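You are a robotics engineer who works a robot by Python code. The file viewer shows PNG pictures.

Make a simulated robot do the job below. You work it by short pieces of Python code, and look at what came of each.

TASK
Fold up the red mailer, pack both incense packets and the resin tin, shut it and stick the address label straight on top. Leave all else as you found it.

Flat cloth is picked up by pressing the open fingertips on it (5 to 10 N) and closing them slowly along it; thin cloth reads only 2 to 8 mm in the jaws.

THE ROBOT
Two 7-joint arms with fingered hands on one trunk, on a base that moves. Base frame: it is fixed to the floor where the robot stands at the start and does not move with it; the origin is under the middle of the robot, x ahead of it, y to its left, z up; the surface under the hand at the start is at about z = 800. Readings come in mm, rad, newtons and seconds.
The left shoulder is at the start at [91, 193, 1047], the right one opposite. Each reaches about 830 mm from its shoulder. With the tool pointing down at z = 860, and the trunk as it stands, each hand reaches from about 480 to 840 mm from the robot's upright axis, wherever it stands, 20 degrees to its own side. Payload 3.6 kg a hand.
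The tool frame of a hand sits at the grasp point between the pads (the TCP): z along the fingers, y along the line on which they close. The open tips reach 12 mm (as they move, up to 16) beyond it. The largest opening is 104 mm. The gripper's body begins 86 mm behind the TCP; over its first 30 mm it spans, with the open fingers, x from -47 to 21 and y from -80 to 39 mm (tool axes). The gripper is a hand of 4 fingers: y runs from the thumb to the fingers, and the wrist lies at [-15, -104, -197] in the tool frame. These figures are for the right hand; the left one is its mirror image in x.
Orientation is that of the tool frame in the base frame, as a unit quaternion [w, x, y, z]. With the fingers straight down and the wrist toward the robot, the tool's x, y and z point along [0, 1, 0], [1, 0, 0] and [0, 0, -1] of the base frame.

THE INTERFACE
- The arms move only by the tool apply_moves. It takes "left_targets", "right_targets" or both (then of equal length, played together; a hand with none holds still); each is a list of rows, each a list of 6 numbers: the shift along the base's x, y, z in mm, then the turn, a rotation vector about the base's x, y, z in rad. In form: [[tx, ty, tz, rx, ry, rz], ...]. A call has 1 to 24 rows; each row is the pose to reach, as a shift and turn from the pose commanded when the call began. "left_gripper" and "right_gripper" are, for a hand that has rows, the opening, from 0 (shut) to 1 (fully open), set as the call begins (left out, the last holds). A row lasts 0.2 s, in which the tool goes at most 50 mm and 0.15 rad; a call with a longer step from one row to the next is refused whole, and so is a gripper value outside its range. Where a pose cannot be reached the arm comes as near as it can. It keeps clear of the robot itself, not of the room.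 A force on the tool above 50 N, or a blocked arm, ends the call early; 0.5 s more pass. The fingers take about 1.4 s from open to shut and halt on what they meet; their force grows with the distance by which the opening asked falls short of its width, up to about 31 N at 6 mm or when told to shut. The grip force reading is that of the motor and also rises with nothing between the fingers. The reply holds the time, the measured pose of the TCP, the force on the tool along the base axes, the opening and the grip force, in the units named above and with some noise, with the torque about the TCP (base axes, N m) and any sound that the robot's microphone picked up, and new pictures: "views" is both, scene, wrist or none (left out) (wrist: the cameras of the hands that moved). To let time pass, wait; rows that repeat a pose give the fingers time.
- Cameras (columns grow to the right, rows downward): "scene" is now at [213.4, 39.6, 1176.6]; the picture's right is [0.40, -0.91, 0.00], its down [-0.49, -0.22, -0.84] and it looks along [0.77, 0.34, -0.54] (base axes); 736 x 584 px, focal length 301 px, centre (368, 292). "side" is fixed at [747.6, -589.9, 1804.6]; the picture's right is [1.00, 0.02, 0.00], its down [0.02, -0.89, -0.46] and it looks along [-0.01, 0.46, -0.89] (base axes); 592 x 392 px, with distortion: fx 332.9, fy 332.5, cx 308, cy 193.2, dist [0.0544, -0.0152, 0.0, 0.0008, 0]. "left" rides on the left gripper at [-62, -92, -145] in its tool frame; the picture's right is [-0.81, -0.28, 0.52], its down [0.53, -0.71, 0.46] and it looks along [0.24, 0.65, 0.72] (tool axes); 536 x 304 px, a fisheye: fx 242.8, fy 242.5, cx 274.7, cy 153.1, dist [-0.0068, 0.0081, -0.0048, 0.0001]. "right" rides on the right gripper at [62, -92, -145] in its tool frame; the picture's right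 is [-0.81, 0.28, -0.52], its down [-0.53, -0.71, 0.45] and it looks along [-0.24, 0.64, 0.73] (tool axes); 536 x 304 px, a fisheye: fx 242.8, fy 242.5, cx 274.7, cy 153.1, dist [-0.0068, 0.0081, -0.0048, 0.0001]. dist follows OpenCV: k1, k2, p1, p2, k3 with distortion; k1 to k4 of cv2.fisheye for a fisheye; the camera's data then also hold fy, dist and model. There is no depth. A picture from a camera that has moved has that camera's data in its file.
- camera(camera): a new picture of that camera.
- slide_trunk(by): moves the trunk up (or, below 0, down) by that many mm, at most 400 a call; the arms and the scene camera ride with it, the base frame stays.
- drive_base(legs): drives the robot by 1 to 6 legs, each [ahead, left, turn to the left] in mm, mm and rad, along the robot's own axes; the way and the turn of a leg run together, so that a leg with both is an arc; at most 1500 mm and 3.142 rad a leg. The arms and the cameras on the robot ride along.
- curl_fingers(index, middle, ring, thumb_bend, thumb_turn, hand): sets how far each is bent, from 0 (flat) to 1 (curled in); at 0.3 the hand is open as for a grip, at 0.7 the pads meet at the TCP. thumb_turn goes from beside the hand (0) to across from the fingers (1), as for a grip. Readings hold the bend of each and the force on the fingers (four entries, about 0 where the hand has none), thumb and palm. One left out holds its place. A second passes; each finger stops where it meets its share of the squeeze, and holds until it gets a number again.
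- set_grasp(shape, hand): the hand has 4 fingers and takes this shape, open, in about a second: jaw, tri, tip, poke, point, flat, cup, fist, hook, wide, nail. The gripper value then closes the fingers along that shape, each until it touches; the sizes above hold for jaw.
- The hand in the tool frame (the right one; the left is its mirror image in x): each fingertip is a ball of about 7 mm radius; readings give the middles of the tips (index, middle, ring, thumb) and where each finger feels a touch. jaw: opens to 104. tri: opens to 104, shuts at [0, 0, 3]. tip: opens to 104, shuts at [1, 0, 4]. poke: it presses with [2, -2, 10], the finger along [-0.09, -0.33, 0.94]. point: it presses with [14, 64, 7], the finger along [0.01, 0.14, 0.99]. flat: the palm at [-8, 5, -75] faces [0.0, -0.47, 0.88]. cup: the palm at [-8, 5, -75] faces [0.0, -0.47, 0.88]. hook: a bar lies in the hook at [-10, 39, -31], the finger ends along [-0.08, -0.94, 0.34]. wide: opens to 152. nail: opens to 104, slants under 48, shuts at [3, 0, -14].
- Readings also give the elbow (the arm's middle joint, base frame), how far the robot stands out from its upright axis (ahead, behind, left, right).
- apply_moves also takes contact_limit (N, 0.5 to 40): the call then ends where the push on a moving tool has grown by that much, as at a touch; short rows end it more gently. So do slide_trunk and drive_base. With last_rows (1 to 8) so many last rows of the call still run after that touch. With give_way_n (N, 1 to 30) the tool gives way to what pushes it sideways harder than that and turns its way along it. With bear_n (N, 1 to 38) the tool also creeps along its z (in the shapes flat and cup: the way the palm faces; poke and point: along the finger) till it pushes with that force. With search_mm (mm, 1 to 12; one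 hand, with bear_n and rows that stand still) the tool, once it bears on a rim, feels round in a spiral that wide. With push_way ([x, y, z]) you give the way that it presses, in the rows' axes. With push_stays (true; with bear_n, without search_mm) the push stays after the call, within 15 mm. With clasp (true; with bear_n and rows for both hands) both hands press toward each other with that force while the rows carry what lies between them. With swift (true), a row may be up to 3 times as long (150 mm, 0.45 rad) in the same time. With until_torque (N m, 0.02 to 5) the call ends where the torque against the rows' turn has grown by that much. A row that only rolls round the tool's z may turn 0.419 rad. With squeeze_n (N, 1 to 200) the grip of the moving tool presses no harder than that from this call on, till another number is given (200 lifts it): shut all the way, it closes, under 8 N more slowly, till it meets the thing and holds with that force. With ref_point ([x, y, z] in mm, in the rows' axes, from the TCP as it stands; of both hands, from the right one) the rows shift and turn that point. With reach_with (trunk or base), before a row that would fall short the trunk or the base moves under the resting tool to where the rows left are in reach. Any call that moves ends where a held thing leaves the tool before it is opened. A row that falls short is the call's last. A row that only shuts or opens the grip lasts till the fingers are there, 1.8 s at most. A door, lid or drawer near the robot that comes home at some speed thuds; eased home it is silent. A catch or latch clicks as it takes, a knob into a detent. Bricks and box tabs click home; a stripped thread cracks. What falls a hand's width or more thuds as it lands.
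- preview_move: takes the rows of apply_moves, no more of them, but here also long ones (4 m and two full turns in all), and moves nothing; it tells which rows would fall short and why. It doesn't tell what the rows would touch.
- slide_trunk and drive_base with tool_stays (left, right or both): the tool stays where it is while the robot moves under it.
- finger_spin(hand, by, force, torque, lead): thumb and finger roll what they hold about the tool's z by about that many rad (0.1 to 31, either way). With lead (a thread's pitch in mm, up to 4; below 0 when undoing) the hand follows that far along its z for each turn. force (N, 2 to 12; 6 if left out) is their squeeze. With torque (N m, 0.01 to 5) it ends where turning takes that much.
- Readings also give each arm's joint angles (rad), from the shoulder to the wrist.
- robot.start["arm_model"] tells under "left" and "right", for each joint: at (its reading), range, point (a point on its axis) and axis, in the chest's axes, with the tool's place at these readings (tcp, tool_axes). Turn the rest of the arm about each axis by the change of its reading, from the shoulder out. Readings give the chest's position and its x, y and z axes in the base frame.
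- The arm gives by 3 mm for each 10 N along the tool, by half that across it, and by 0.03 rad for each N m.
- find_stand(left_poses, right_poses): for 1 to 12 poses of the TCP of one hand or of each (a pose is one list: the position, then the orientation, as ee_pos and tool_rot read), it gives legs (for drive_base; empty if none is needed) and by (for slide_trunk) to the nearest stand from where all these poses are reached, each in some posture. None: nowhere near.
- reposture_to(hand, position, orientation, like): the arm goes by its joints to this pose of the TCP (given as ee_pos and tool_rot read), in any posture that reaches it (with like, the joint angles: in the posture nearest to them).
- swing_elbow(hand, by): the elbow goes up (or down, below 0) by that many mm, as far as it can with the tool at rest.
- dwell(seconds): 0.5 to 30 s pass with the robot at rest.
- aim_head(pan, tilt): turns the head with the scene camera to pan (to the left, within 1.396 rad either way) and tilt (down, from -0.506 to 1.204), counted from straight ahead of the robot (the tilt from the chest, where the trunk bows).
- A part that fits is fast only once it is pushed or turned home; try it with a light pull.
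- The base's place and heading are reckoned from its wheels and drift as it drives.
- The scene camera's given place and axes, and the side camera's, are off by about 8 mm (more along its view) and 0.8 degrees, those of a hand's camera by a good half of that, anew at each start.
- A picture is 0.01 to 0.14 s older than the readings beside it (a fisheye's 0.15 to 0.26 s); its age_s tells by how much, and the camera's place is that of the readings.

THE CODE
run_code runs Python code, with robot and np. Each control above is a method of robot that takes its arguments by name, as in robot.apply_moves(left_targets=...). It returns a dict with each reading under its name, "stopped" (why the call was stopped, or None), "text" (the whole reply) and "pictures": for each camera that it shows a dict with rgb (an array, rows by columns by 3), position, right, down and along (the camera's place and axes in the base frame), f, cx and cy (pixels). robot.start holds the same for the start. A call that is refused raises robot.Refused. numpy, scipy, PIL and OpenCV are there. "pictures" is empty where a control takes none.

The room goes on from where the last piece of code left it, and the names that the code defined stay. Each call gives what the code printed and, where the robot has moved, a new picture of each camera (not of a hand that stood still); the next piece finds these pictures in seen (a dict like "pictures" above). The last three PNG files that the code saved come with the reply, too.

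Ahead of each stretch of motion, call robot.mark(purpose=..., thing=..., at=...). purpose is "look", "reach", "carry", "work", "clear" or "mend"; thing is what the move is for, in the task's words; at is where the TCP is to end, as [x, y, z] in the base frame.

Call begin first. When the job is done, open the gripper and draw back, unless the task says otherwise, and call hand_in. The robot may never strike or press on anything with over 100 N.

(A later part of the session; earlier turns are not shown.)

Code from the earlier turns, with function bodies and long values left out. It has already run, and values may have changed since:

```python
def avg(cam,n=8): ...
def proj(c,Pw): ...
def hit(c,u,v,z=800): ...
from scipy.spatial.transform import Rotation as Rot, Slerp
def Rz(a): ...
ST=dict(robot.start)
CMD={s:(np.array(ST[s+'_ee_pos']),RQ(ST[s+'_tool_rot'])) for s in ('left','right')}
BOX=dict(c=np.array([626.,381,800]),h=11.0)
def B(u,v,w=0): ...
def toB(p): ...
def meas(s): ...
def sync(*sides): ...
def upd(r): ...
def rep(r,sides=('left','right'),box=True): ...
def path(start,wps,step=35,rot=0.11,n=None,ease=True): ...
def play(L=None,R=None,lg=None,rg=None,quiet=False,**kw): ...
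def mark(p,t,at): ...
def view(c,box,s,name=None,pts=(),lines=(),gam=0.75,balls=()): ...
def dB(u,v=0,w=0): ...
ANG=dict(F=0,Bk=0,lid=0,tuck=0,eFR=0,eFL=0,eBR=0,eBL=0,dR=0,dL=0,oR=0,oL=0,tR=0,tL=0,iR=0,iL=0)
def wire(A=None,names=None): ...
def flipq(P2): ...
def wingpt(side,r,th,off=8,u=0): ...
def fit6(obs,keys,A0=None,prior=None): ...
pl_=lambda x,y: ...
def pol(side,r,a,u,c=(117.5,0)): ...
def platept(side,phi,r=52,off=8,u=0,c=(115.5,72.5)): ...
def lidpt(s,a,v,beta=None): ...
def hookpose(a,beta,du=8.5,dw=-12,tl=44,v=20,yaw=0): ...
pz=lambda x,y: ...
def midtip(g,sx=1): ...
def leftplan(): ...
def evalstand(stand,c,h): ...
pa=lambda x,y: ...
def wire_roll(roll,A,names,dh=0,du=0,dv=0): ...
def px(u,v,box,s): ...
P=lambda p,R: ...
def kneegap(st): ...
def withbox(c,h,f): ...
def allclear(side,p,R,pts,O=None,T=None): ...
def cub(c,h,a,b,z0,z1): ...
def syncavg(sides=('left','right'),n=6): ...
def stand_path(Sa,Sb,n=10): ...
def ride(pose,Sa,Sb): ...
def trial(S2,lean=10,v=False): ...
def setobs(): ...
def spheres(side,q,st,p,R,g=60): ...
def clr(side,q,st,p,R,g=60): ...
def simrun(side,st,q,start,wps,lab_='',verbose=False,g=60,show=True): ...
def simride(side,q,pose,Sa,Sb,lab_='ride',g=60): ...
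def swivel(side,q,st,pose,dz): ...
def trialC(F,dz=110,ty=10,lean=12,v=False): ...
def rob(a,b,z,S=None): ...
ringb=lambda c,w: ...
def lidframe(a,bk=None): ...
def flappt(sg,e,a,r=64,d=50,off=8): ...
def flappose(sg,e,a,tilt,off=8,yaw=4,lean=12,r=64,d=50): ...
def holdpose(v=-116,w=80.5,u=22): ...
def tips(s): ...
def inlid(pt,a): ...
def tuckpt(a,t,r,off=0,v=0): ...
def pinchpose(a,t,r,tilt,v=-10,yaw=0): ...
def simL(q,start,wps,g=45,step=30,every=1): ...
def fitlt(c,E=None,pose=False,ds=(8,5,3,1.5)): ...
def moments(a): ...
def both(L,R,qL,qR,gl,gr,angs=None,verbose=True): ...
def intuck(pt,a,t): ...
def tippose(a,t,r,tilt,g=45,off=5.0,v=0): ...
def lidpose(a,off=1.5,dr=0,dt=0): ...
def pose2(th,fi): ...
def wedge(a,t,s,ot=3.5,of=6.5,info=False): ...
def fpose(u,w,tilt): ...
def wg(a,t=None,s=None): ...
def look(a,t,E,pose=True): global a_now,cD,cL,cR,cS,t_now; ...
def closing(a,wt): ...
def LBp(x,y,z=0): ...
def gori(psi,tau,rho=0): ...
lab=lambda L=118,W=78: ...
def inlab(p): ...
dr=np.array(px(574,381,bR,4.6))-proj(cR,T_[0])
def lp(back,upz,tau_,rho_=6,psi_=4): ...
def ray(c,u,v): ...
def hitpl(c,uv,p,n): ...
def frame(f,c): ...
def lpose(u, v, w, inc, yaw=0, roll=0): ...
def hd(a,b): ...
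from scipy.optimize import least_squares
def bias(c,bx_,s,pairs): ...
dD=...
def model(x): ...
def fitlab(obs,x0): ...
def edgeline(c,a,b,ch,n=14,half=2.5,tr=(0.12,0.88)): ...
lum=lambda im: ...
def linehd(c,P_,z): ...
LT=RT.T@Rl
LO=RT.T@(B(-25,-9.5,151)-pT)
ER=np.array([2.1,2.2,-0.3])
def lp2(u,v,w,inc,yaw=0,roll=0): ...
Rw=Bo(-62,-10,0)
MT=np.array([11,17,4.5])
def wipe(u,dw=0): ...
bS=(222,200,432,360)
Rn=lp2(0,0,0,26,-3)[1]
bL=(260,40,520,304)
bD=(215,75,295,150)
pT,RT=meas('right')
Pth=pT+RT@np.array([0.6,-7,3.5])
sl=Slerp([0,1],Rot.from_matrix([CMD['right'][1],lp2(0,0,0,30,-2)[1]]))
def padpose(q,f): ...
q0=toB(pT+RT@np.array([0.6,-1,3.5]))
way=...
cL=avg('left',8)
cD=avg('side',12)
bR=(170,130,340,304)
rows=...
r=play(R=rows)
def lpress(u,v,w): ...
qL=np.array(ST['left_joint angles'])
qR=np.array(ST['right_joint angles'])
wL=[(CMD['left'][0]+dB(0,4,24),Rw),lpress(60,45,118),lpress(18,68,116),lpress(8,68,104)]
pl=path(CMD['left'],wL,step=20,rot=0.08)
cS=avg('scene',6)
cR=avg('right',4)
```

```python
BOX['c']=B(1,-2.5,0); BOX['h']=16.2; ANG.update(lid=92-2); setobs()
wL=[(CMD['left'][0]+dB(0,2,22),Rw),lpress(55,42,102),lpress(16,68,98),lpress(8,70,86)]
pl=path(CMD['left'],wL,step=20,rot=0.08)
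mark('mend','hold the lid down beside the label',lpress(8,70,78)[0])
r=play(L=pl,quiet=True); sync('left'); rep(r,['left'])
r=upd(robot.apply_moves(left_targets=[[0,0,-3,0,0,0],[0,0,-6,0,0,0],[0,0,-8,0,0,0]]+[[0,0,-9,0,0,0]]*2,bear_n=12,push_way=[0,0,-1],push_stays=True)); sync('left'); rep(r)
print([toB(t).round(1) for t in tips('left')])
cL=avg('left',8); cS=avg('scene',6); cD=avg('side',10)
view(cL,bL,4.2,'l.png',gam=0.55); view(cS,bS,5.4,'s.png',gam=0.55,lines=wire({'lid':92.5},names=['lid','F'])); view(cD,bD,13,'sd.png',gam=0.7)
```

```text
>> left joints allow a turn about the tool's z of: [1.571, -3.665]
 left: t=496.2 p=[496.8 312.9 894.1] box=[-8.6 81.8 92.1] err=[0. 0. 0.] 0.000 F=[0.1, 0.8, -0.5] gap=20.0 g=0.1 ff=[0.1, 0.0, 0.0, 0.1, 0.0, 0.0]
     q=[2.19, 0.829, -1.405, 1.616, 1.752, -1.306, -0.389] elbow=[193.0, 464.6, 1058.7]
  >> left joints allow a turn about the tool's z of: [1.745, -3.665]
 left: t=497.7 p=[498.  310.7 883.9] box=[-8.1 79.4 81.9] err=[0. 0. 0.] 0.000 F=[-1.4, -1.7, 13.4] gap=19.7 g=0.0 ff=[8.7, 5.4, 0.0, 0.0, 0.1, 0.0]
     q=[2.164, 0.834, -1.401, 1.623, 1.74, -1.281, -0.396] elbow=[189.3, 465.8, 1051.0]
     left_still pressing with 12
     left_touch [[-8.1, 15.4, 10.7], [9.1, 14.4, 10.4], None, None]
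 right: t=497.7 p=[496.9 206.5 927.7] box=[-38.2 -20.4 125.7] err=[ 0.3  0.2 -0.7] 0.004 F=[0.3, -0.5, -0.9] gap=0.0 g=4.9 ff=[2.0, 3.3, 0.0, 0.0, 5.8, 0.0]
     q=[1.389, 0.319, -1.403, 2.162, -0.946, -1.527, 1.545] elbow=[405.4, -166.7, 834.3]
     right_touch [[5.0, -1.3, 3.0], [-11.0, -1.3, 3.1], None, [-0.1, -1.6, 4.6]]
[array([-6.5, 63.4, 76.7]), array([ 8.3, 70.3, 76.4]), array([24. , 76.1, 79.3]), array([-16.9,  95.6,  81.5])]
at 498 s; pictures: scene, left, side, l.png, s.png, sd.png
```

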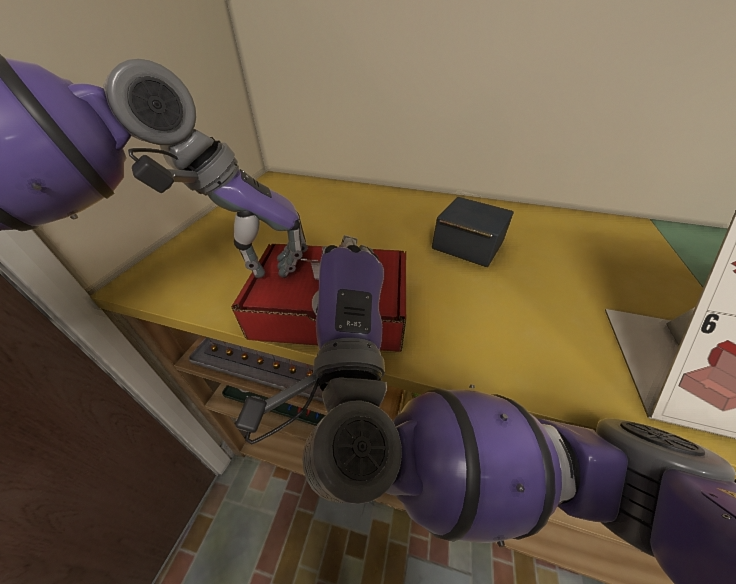

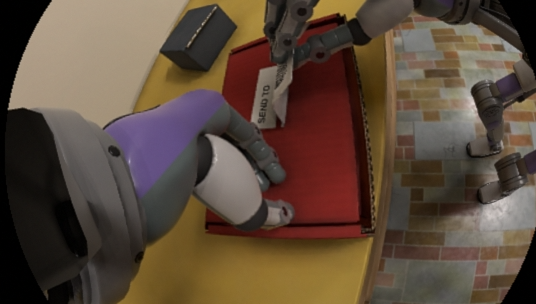

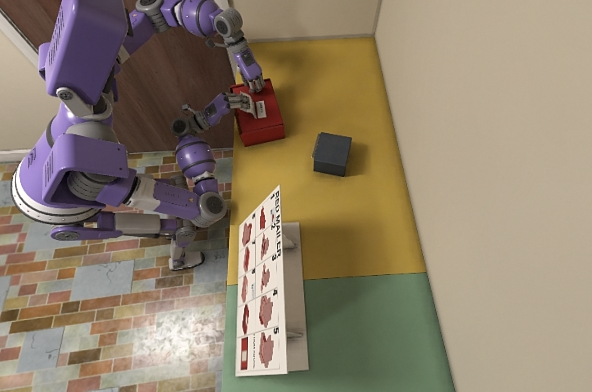

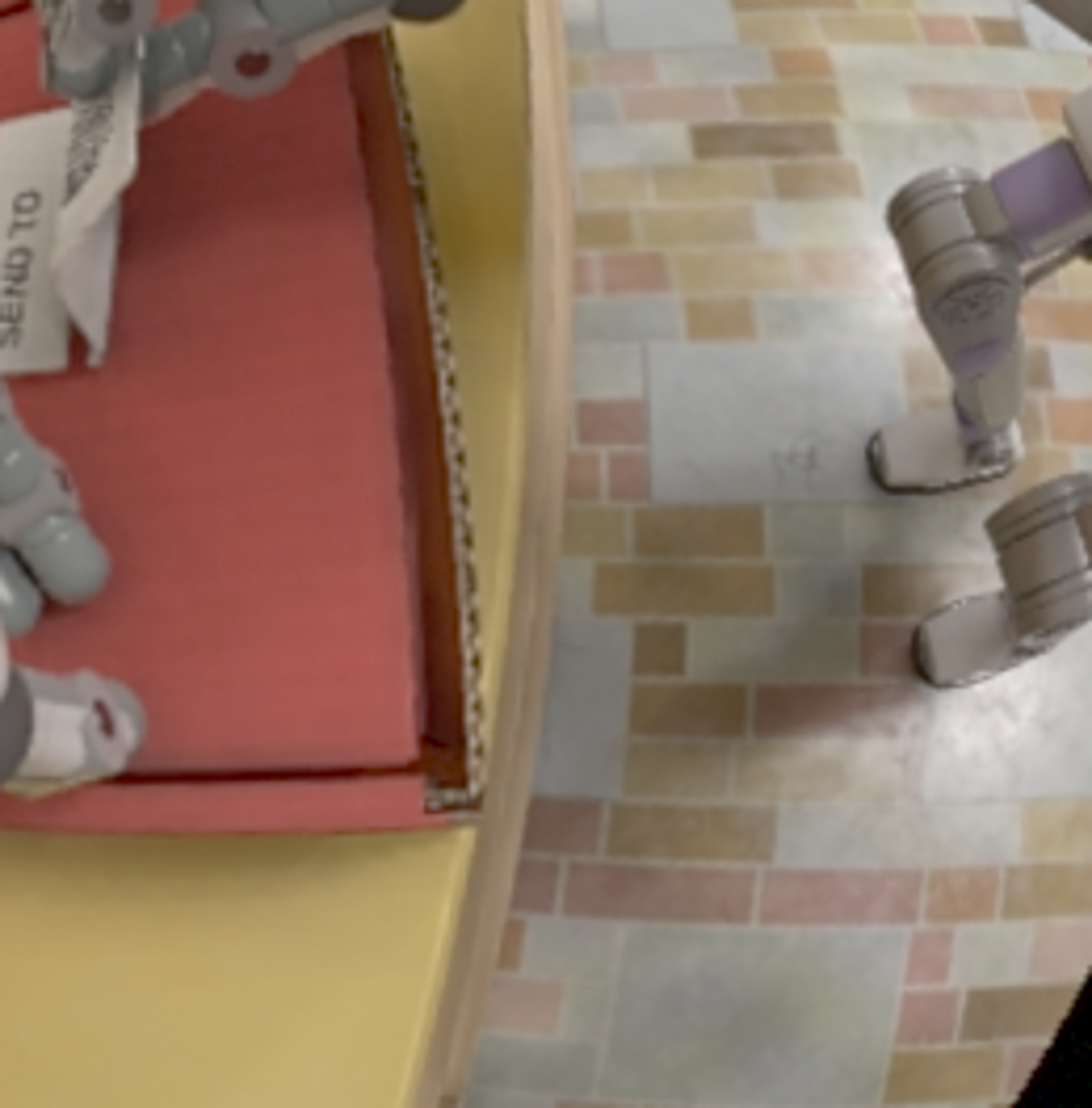

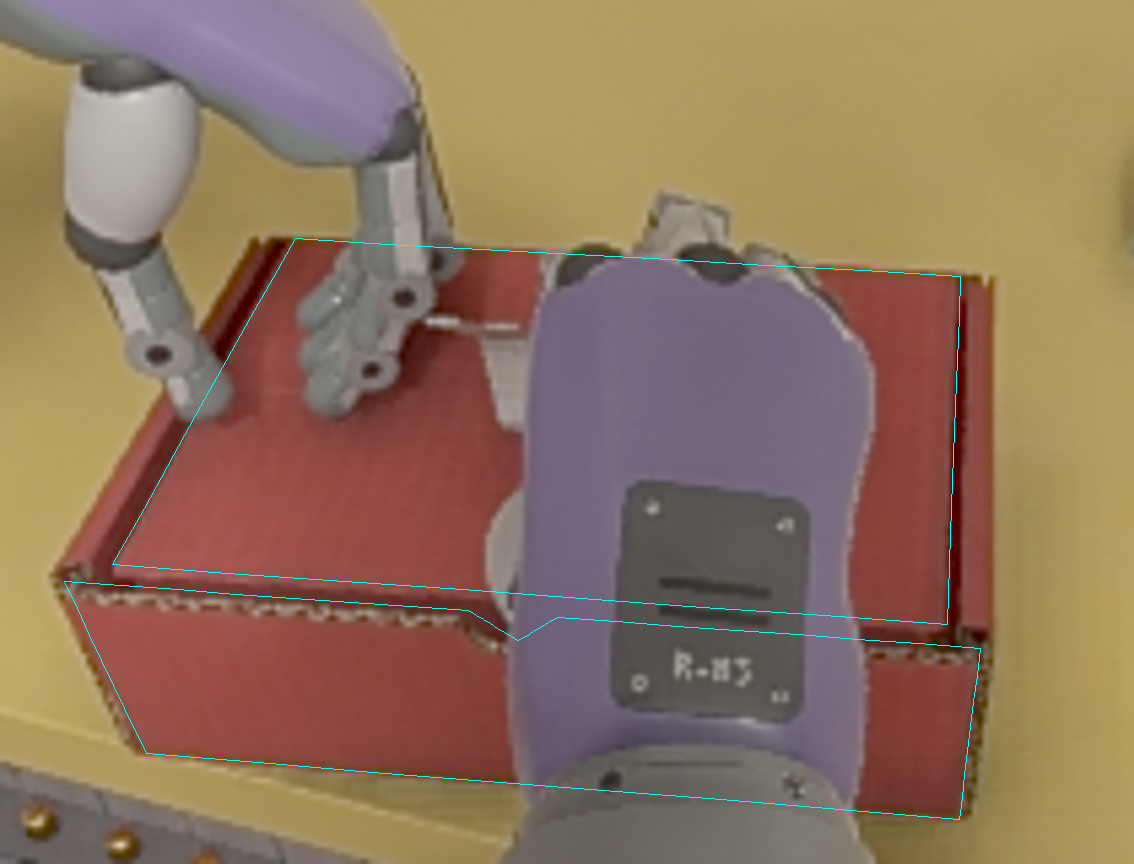

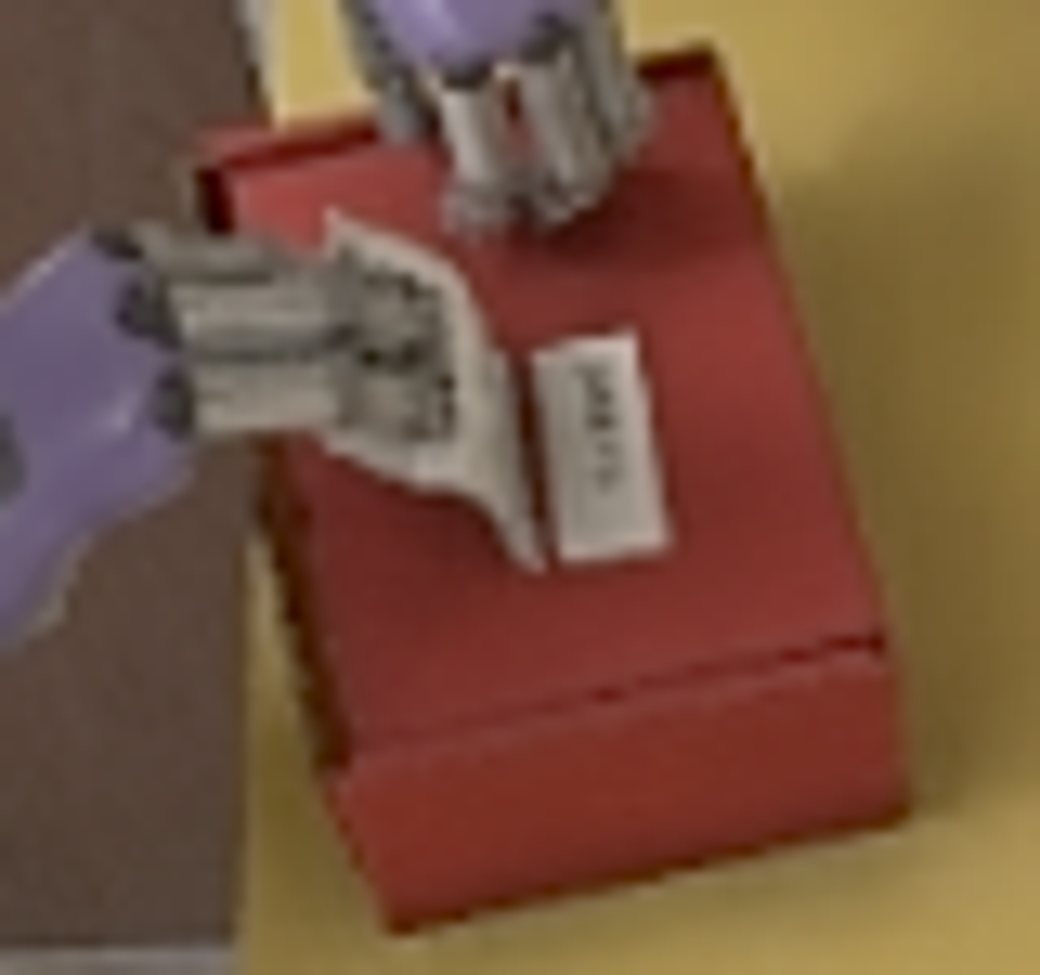

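```python
BOX['c']=B(-1.5,2,0); BOX['h']=16.0
pT,RT=meas('right'); q0=toB(pT+RT@np.array([0.6,-1,3.5])); print(q0)
Rc=CMD['right'][1]; pc=CMD['right'][0]
steps=[(4,2.5),(8,5),(12,7.5),(15,10),(18,13),(20,16),(22,19.5),(23,23),(24,27),(24.5,31),(24.5,35),(24,39)]
r=play(R=[(pc+dB(u_,0,w_),Rc) for u_,w_ in steps],contact_limit=5.5,squeeze_n=8); rep(r,['left'])
cL=avg('left',8); cS=avg('scene',6); cD=avg('side',10); cR=avg('right',6)
view(cL,(170,0,430,240),4.4,'l.png',gam=0.55); view(cR,(130,130,380,304),4.6,'r.png',gam=0.55); view(cD,bD,13,'sd.png',gam=0.7)
```

```text
[-34.08 -20.8  123.66]
  >> right joints allow a turn about the tool's z of: [1.571, -2.269]
 right: t=501.3 p=[520.  215.3 965.9] box=[-12.  -20.4 163.9] err=[ 0.3  2.4 -1.5] 0.006 F=[-0.3, 0.7, -0.4] gap=0.0 g=7.7 ff=[4.7, 2.8, 0.1, 0.0, 8.0, 0.0]
     q=[1.464, 0.302, -1.311, 2.157, -0.824, -1.501, 1.487] elbow=[423.0, -154.3, 856.9]
     right_touch [[7.1, -0.3, 3.2], [-10.8, -2.1, 2.3], None, [0.3, -1.8, 3.8]]
  >> right joints allow a turn about the tool's z of: [1.571, -2.269]
 left: t=501.3 p=[496.2 310.9 886.1] box=[-8.5 78.  84.1] err=[-1.8  0.2  2.2] 0.006 F=[1.0, 0.8, 13.2] gap=19.7 g=0.0 ff=[12.9, 0.3, 0.0, 0.0, 0.0, 0.1]
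     q=[2.166, 0.834, -1.4, 1.621, 1.744, -1.288, -0.396] elbow=[189.4, 466.6, 1051.3]
     left_still pressing with 12
     left_touch [[-8.3, 18.5, 11.4], None, None, None]
at 501 s; pictures: scene, right, side, l.png, r.png, sd.png
```

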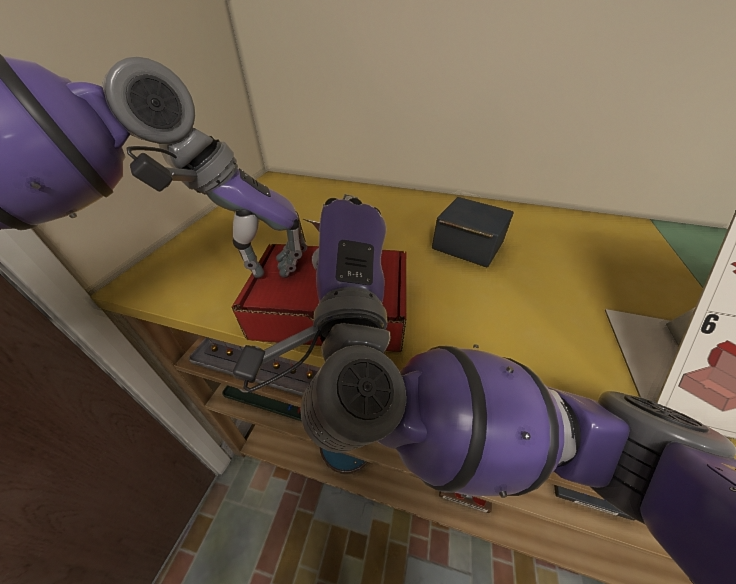

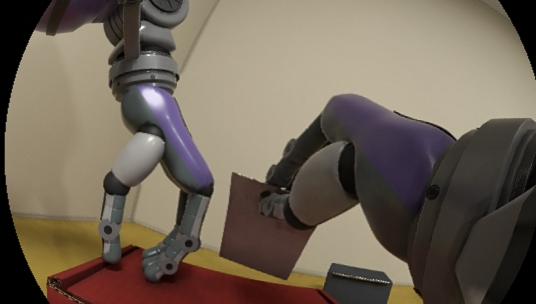

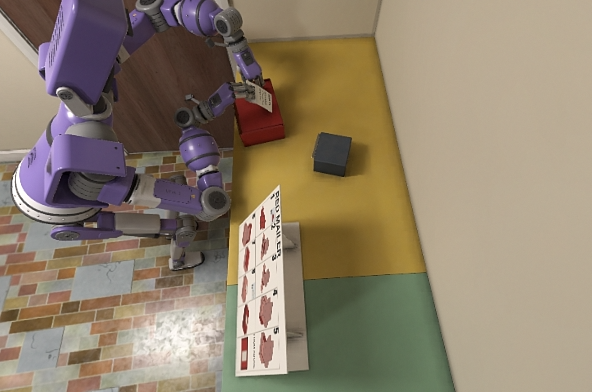

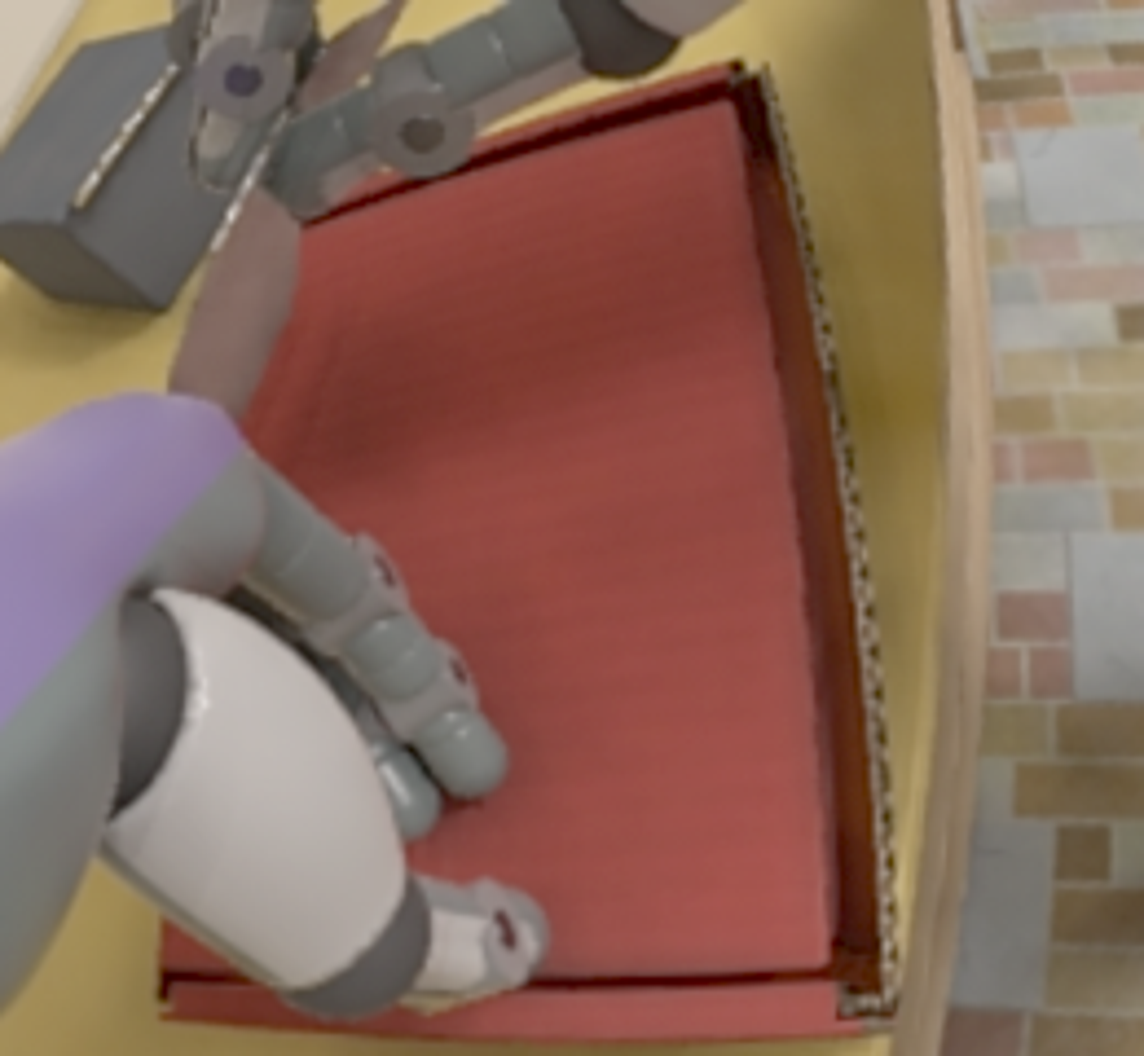

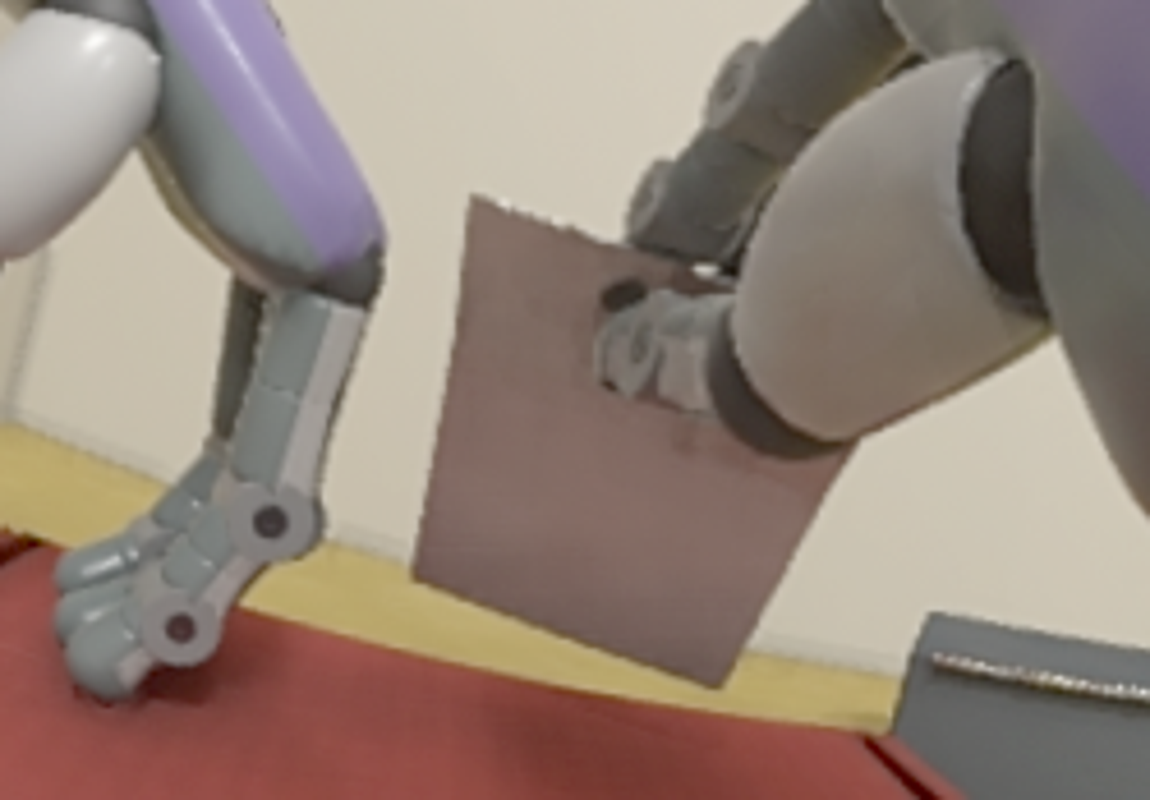

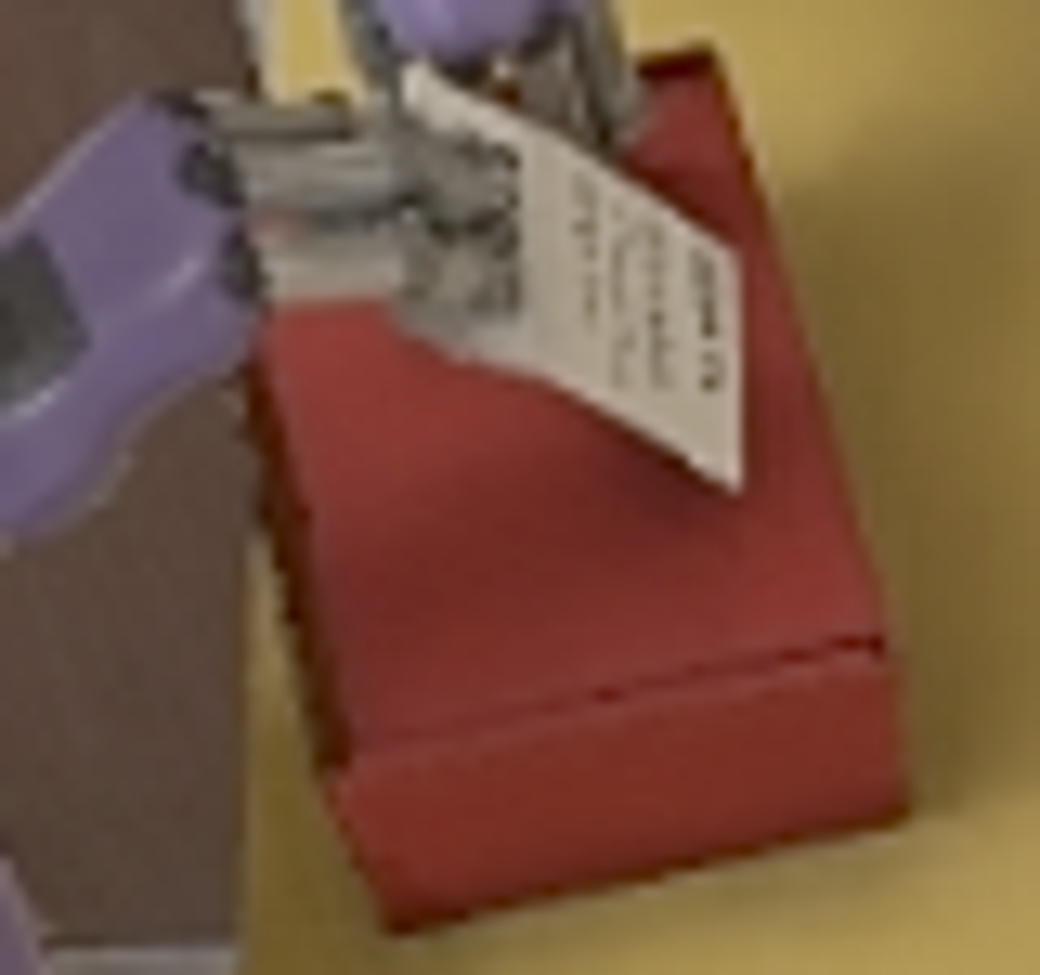

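```python
cD=avg('side',24); cS=avg('scene',12); cR=avg('right',8)
bS=(226,236,416,356); view(cS,bS,6,'s.png',gam=0.55)
bR=(200,160,340,300); view(cR,bR,7.5,'r.png',gam=0.55)
view(cD,bD,13,'sd.png',gam=0.7)
```

```text
at 501 s; pictures: s.png, r.png, sd.png
```

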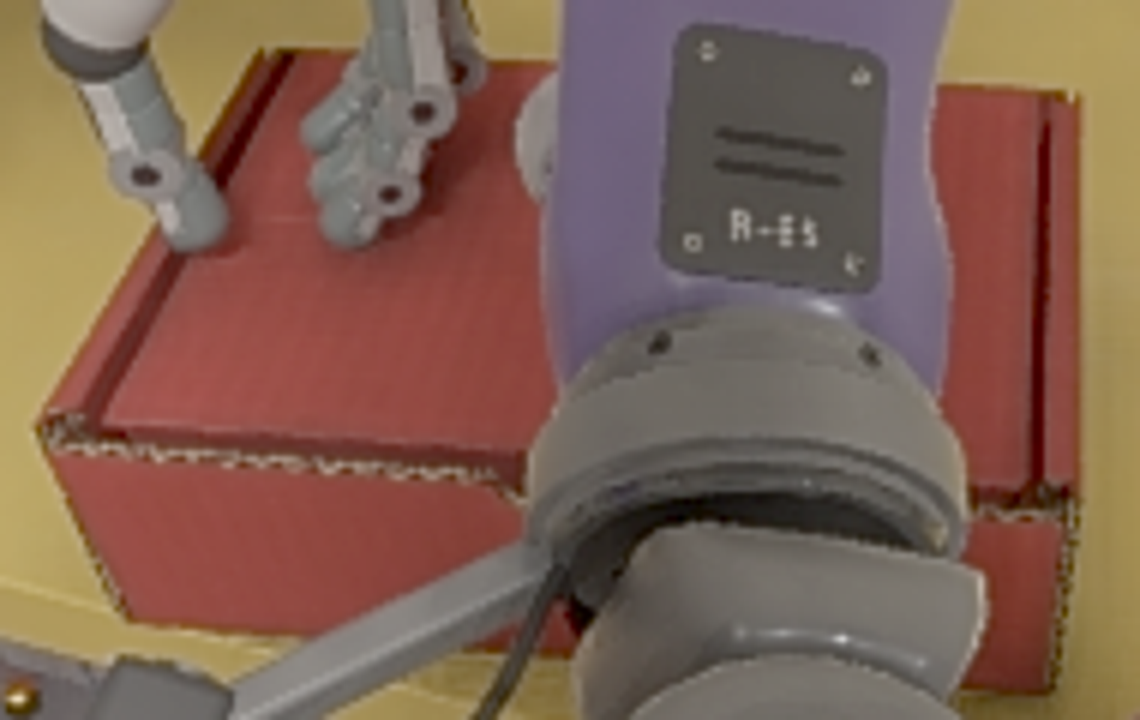

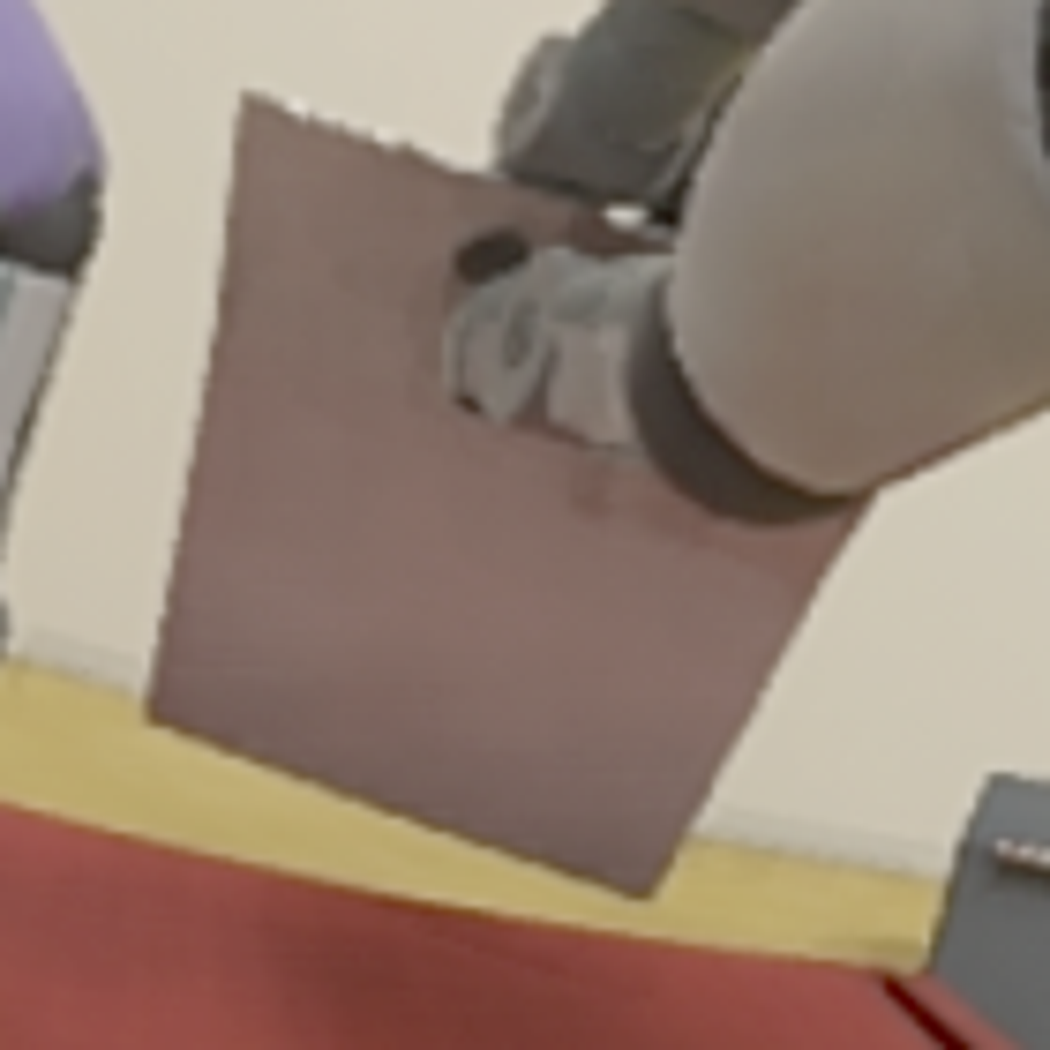

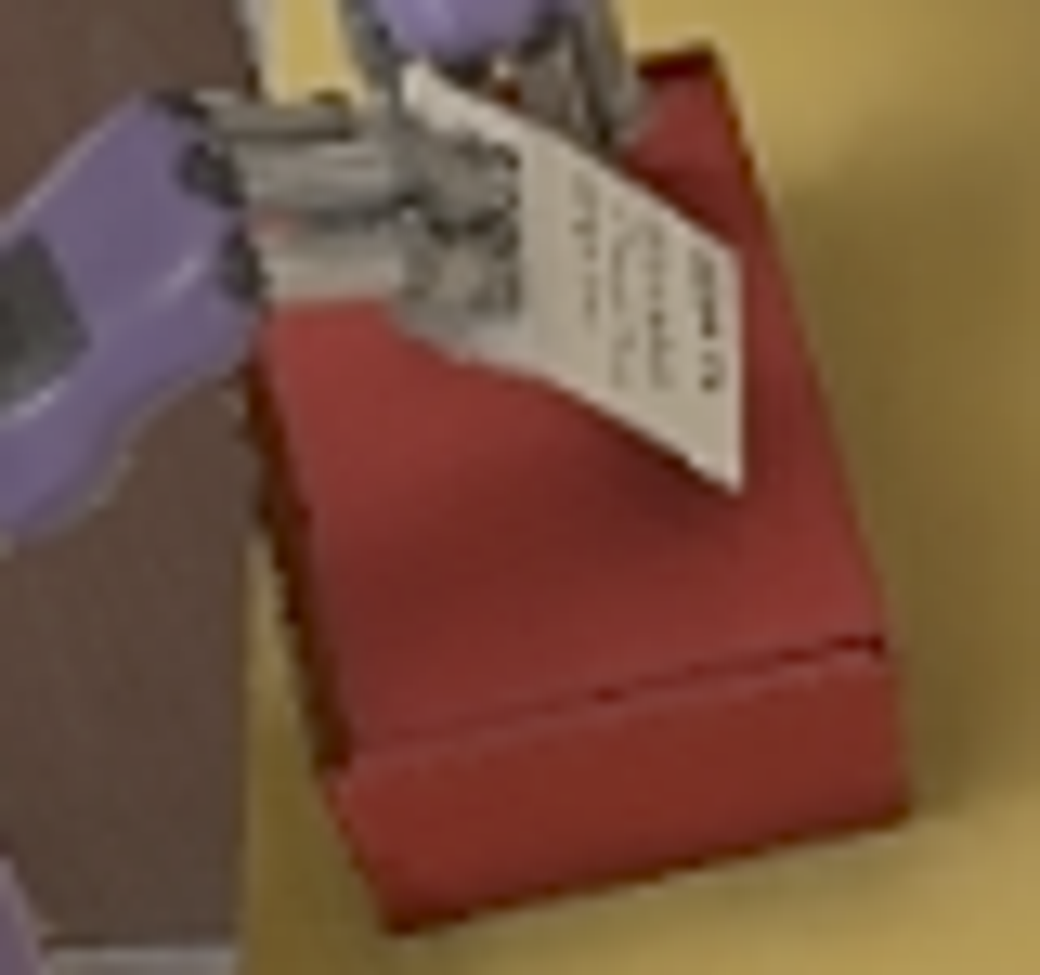

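```python
S_={k:hit(cS,*px(*q,bS,6),z) for k,q,z in (('BL',(297,52),873),('BR',(1040,92),873),('FL',(103,424),869),('FR',(1027,489),869),('bFL',(130,620),800),('bFR',(1052,692),800))}
print('left',hd(S_['FL'],S_['BL']),'right',hd(S_['FR'],S_['BR']),'back',hd(S_['BR'],S_['BL']),'front',hd(S_['FR'],S_['FL']),'bottom',hd(S_['bFR'],S_['bFL']))
cen=np.mean([S_[k] for k in('BL','BR','FL','FR')],0); print('centre',cen)
BOX['h']=float(np.mean([hd(S_['FL'],S_['BL'])[0],hd(S_['FR'],S_['BR'])[0],hd(S_['BR'],S_['BL'])[0]-90,hd(S_['FR'],S_['FL'])[0]-90,hd(S_['bFR'],S_['bFL'])[0]-90])); BOX['c']=np.r_[cen[:2],802]-dB(4,0,0); ANG.update(lid=93,F=85); setobs(); print(BOX)
dD=bias(cD,bD,13,(((712,45),B(77,117.5,73)),((886,637),B(77,-109,72)),((392,937),B(-77,-117.5,-2)),((908,818),B(77,-117.5,-2))))
obs2={'NL':[(cR,np.array(px(245,90,bR,7.5))-dr),(cD,np.array(px(412,62,bD,13))-dD)],
     'FL':[(cR,np.array(px(146,717,bR,7.5))-dr),(cD,np.array(px(738,253,bD,13))-dD)],
     'FR':[(cR,np.array(px(650,901,bR,7.5))-dr),(cD,np.array(px(741,494,bD,13))-dD)],
     'NR':[(cD,np.array(px(392,318,bD,13))-dD)]}
xl=fitlab(obs2,[-20,-16,170,-10,5,80,75,76]); print({k:toB(v).round(0) for k,v in model(xl).items()})
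Pf=edgeline(cD,px(738,253,bD,13),px(741,494,bD,13),lum,half=1.8); Pb=edgeline(cD,px(716,55,bD,13),px(886,630,bD,13),lum,half=2,n=30)
print('side: label far',linehd(cD,Pf-dD,802+xl[2]-xl[6]),'lid back',linehd(cD,Pb-dD,874)); print(toB(meas('right')[0]))
```

```text
left (np.float64(16.9), np.float64(146.0)) right (np.float64(16.5), np.float64(146.4)) back (np.float64(106.5), np.float64(212.9)) front (np.float64(106.3), np.float64(211.9)) bottom (np.float64(106.3), np.float64(234.3))
centre [531.46 238.65 871.  ]
{'c': array([527.62, 237.52, 802.  ]), 'h': 16.499999999999996}
[[3.7, -1.6], [3.4, -2.3], [4.6, -2.9], [3.0, -3.0]]
near mid [-20.6 -19.1 169.9] yaw,roll [-12.3   6.8] reach,drop,W [76.7 80.1 74.4] res [-0.3 -0.4 -0.4  1.1 -0.1 -0.4  0.1  0.6  0.3  0.4  0.2 -0.2  0.9  0.2 -0.8]
{'NL': array([-13.,  17., 174.]), 'NR': array([-28., -55., 165.]), 'FL': array([64., 10., 95.]), 'FR': array([ 48., -62.,  86.])}
side: label far (np.float64(-10.68), array([ 55.7, -24.8])) lid back (np.float64(0.1), array([78. , -1.4]))
[-13.62 -19.14 163.9 ]
at 501 s; pictures: none, as the robot has not moved
```

```python
def recal(x,inc):
    global LT,LO,ER
    pT,RT=meas('right')
    Rl=Rz(BOX['h']+x[3])@Rot.from_euler('x',x[4],degrees=True).as_matrix()@Rot.from_euler('y',inc,degrees=True).as_matrix()
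    LT=RT.T@Rl; LO=RT.T@(B(*x[:3])-pT); print('LT',LT.round(2).tolist(),'LO',LO.round(1))
xl[3]=-11.7; recal(xl,37); ER=np.array([0.8,2.2,-1.2])
hv=lp2(-28,-17,156,27)
qL=np.array(ST['left_joint angles']); qR=np.array(ST['right_joint angles'])
pr=path(CMD['right'],[hv],step=10,rot=0.06)
pl=path(CMD['left'],[(CMD['left'][0]+dB(2,2,22),Rw),lpress(45,78,118)],n=len(pr))
q1,q2=both(pl,pr,qL,qR,20,2)
_=both([pl[-1]]*2,[lp2(-45,-17,108,27),lp2(-45,-17,108,35)],q1,q2,20,2)
mark('carry','address label',lp2(-45,-17,108,27)[0])
r=play(L=pl,R=pr)
cD=avg('side',24); cS=avg('scene',8); cR=avg('right',8); cL=avg('left',8)
view(cR,bR,7.5,'r.png',gam=0.55); view(cD,bD,13,'sd.png',gam=0.7); view(cL,(200,20,470,290),4,'l.png',gam=0.55)
```

```text
LT [[-0.39, 0.91, -0.11], [-0.18, 0.04, 0.98], [0.9, 0.4, 0.15]] LO [ 2.9  2.4 -8.4]
0 True True arm 32 L [-7. 79. 91.] [81, 130, 8, 204, 71] R [-15. -21. 164.] [63, 224, 73, 40, 29, 34]
1 True True arm 33 L [ -6.  80. 101.] [82, 140, 18, 214, 68] R [-17. -20. 162.] [60, 224, 69, 36, 29, 34]
2 True True arm 37 L [ -2.  82. 110.] [85, 149, 27, 224, 66] R [-18. -20. 159.] [56, 224, 63, 31, 30, 34]
3 True True arm 45 L [  7.  84. 118.] [90, 157, 34, 231, 64] R [-20. -19. 156.] [55, 225, 58, 27, 30, 34]
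4 True True arm 55 L [ 19.  86. 123.] [96, 162, 38, 236, 63] R [-21. -19. 154.] [55, 225, 54, 23, 32, 34]
5 True True arm 64 L [ 29.  88. 125.] [102, 164, 40, 238, 61] R [-22. -18. 152.] [55, 226, 51, 21, 33, 34]
0 True True arm 86 L [ 29.  88. 125.] [102, 164, 40, 238, 61] R [-39. -18. 104.] [59, 226, 54, -6, 31, 39]
1 True True arm 86 L [ 29.  88. 125.] [102, 164, 40, 238, 61] R [-39. -18. 103.] [58, 225, 60, 0, 34, 32]
  >> left joints allow a turn about the tool's z of: [1.047, -3.142]
  >> right joints allow a turn about the tool's z of: [2.269, -2.269]
 left: t=503.8 p=[528.5 332.6 924. ] box=[ 27.8  90.9 122. ] err=[-1.7  2.4 -2.9] 0.017 F=[0.1, -0.5, -0.3] gap=19.6 g=0.0 ff=[0.0, 0.0, 0.0, 0.1, 0.1, 0.0]
     q=[2.227, 0.719, -1.363, 1.374, 1.782, -1.41, -0.504] elbow=[223.0, 447.0, 1067.9]
 right: t=503.8 p=[514.2 216.2 952.5] box=[-18.9 -16.6 150.5] err=[ 2.1  2.3 -1.9] 0.005 F=[-0.1, 0.4, 0.0] gap=0.0 g=7.7 ff=[4.6, 3.0, 0.0, 0.0, 8.1, 0.0]
     q=[1.504, 0.487, -1.419, 2.171, -0.927, -1.225, 1.6] elbow=[431.9, -209.3, 871.1]
     right_touch [[6.8, 0.1, 3.2], [-9.7, -2.2, 2.5], None, [-0.8, -1.9, 4.4]]
at 504 s; pictures: scene, right, left, side, r.png, sd.png, l.png
```

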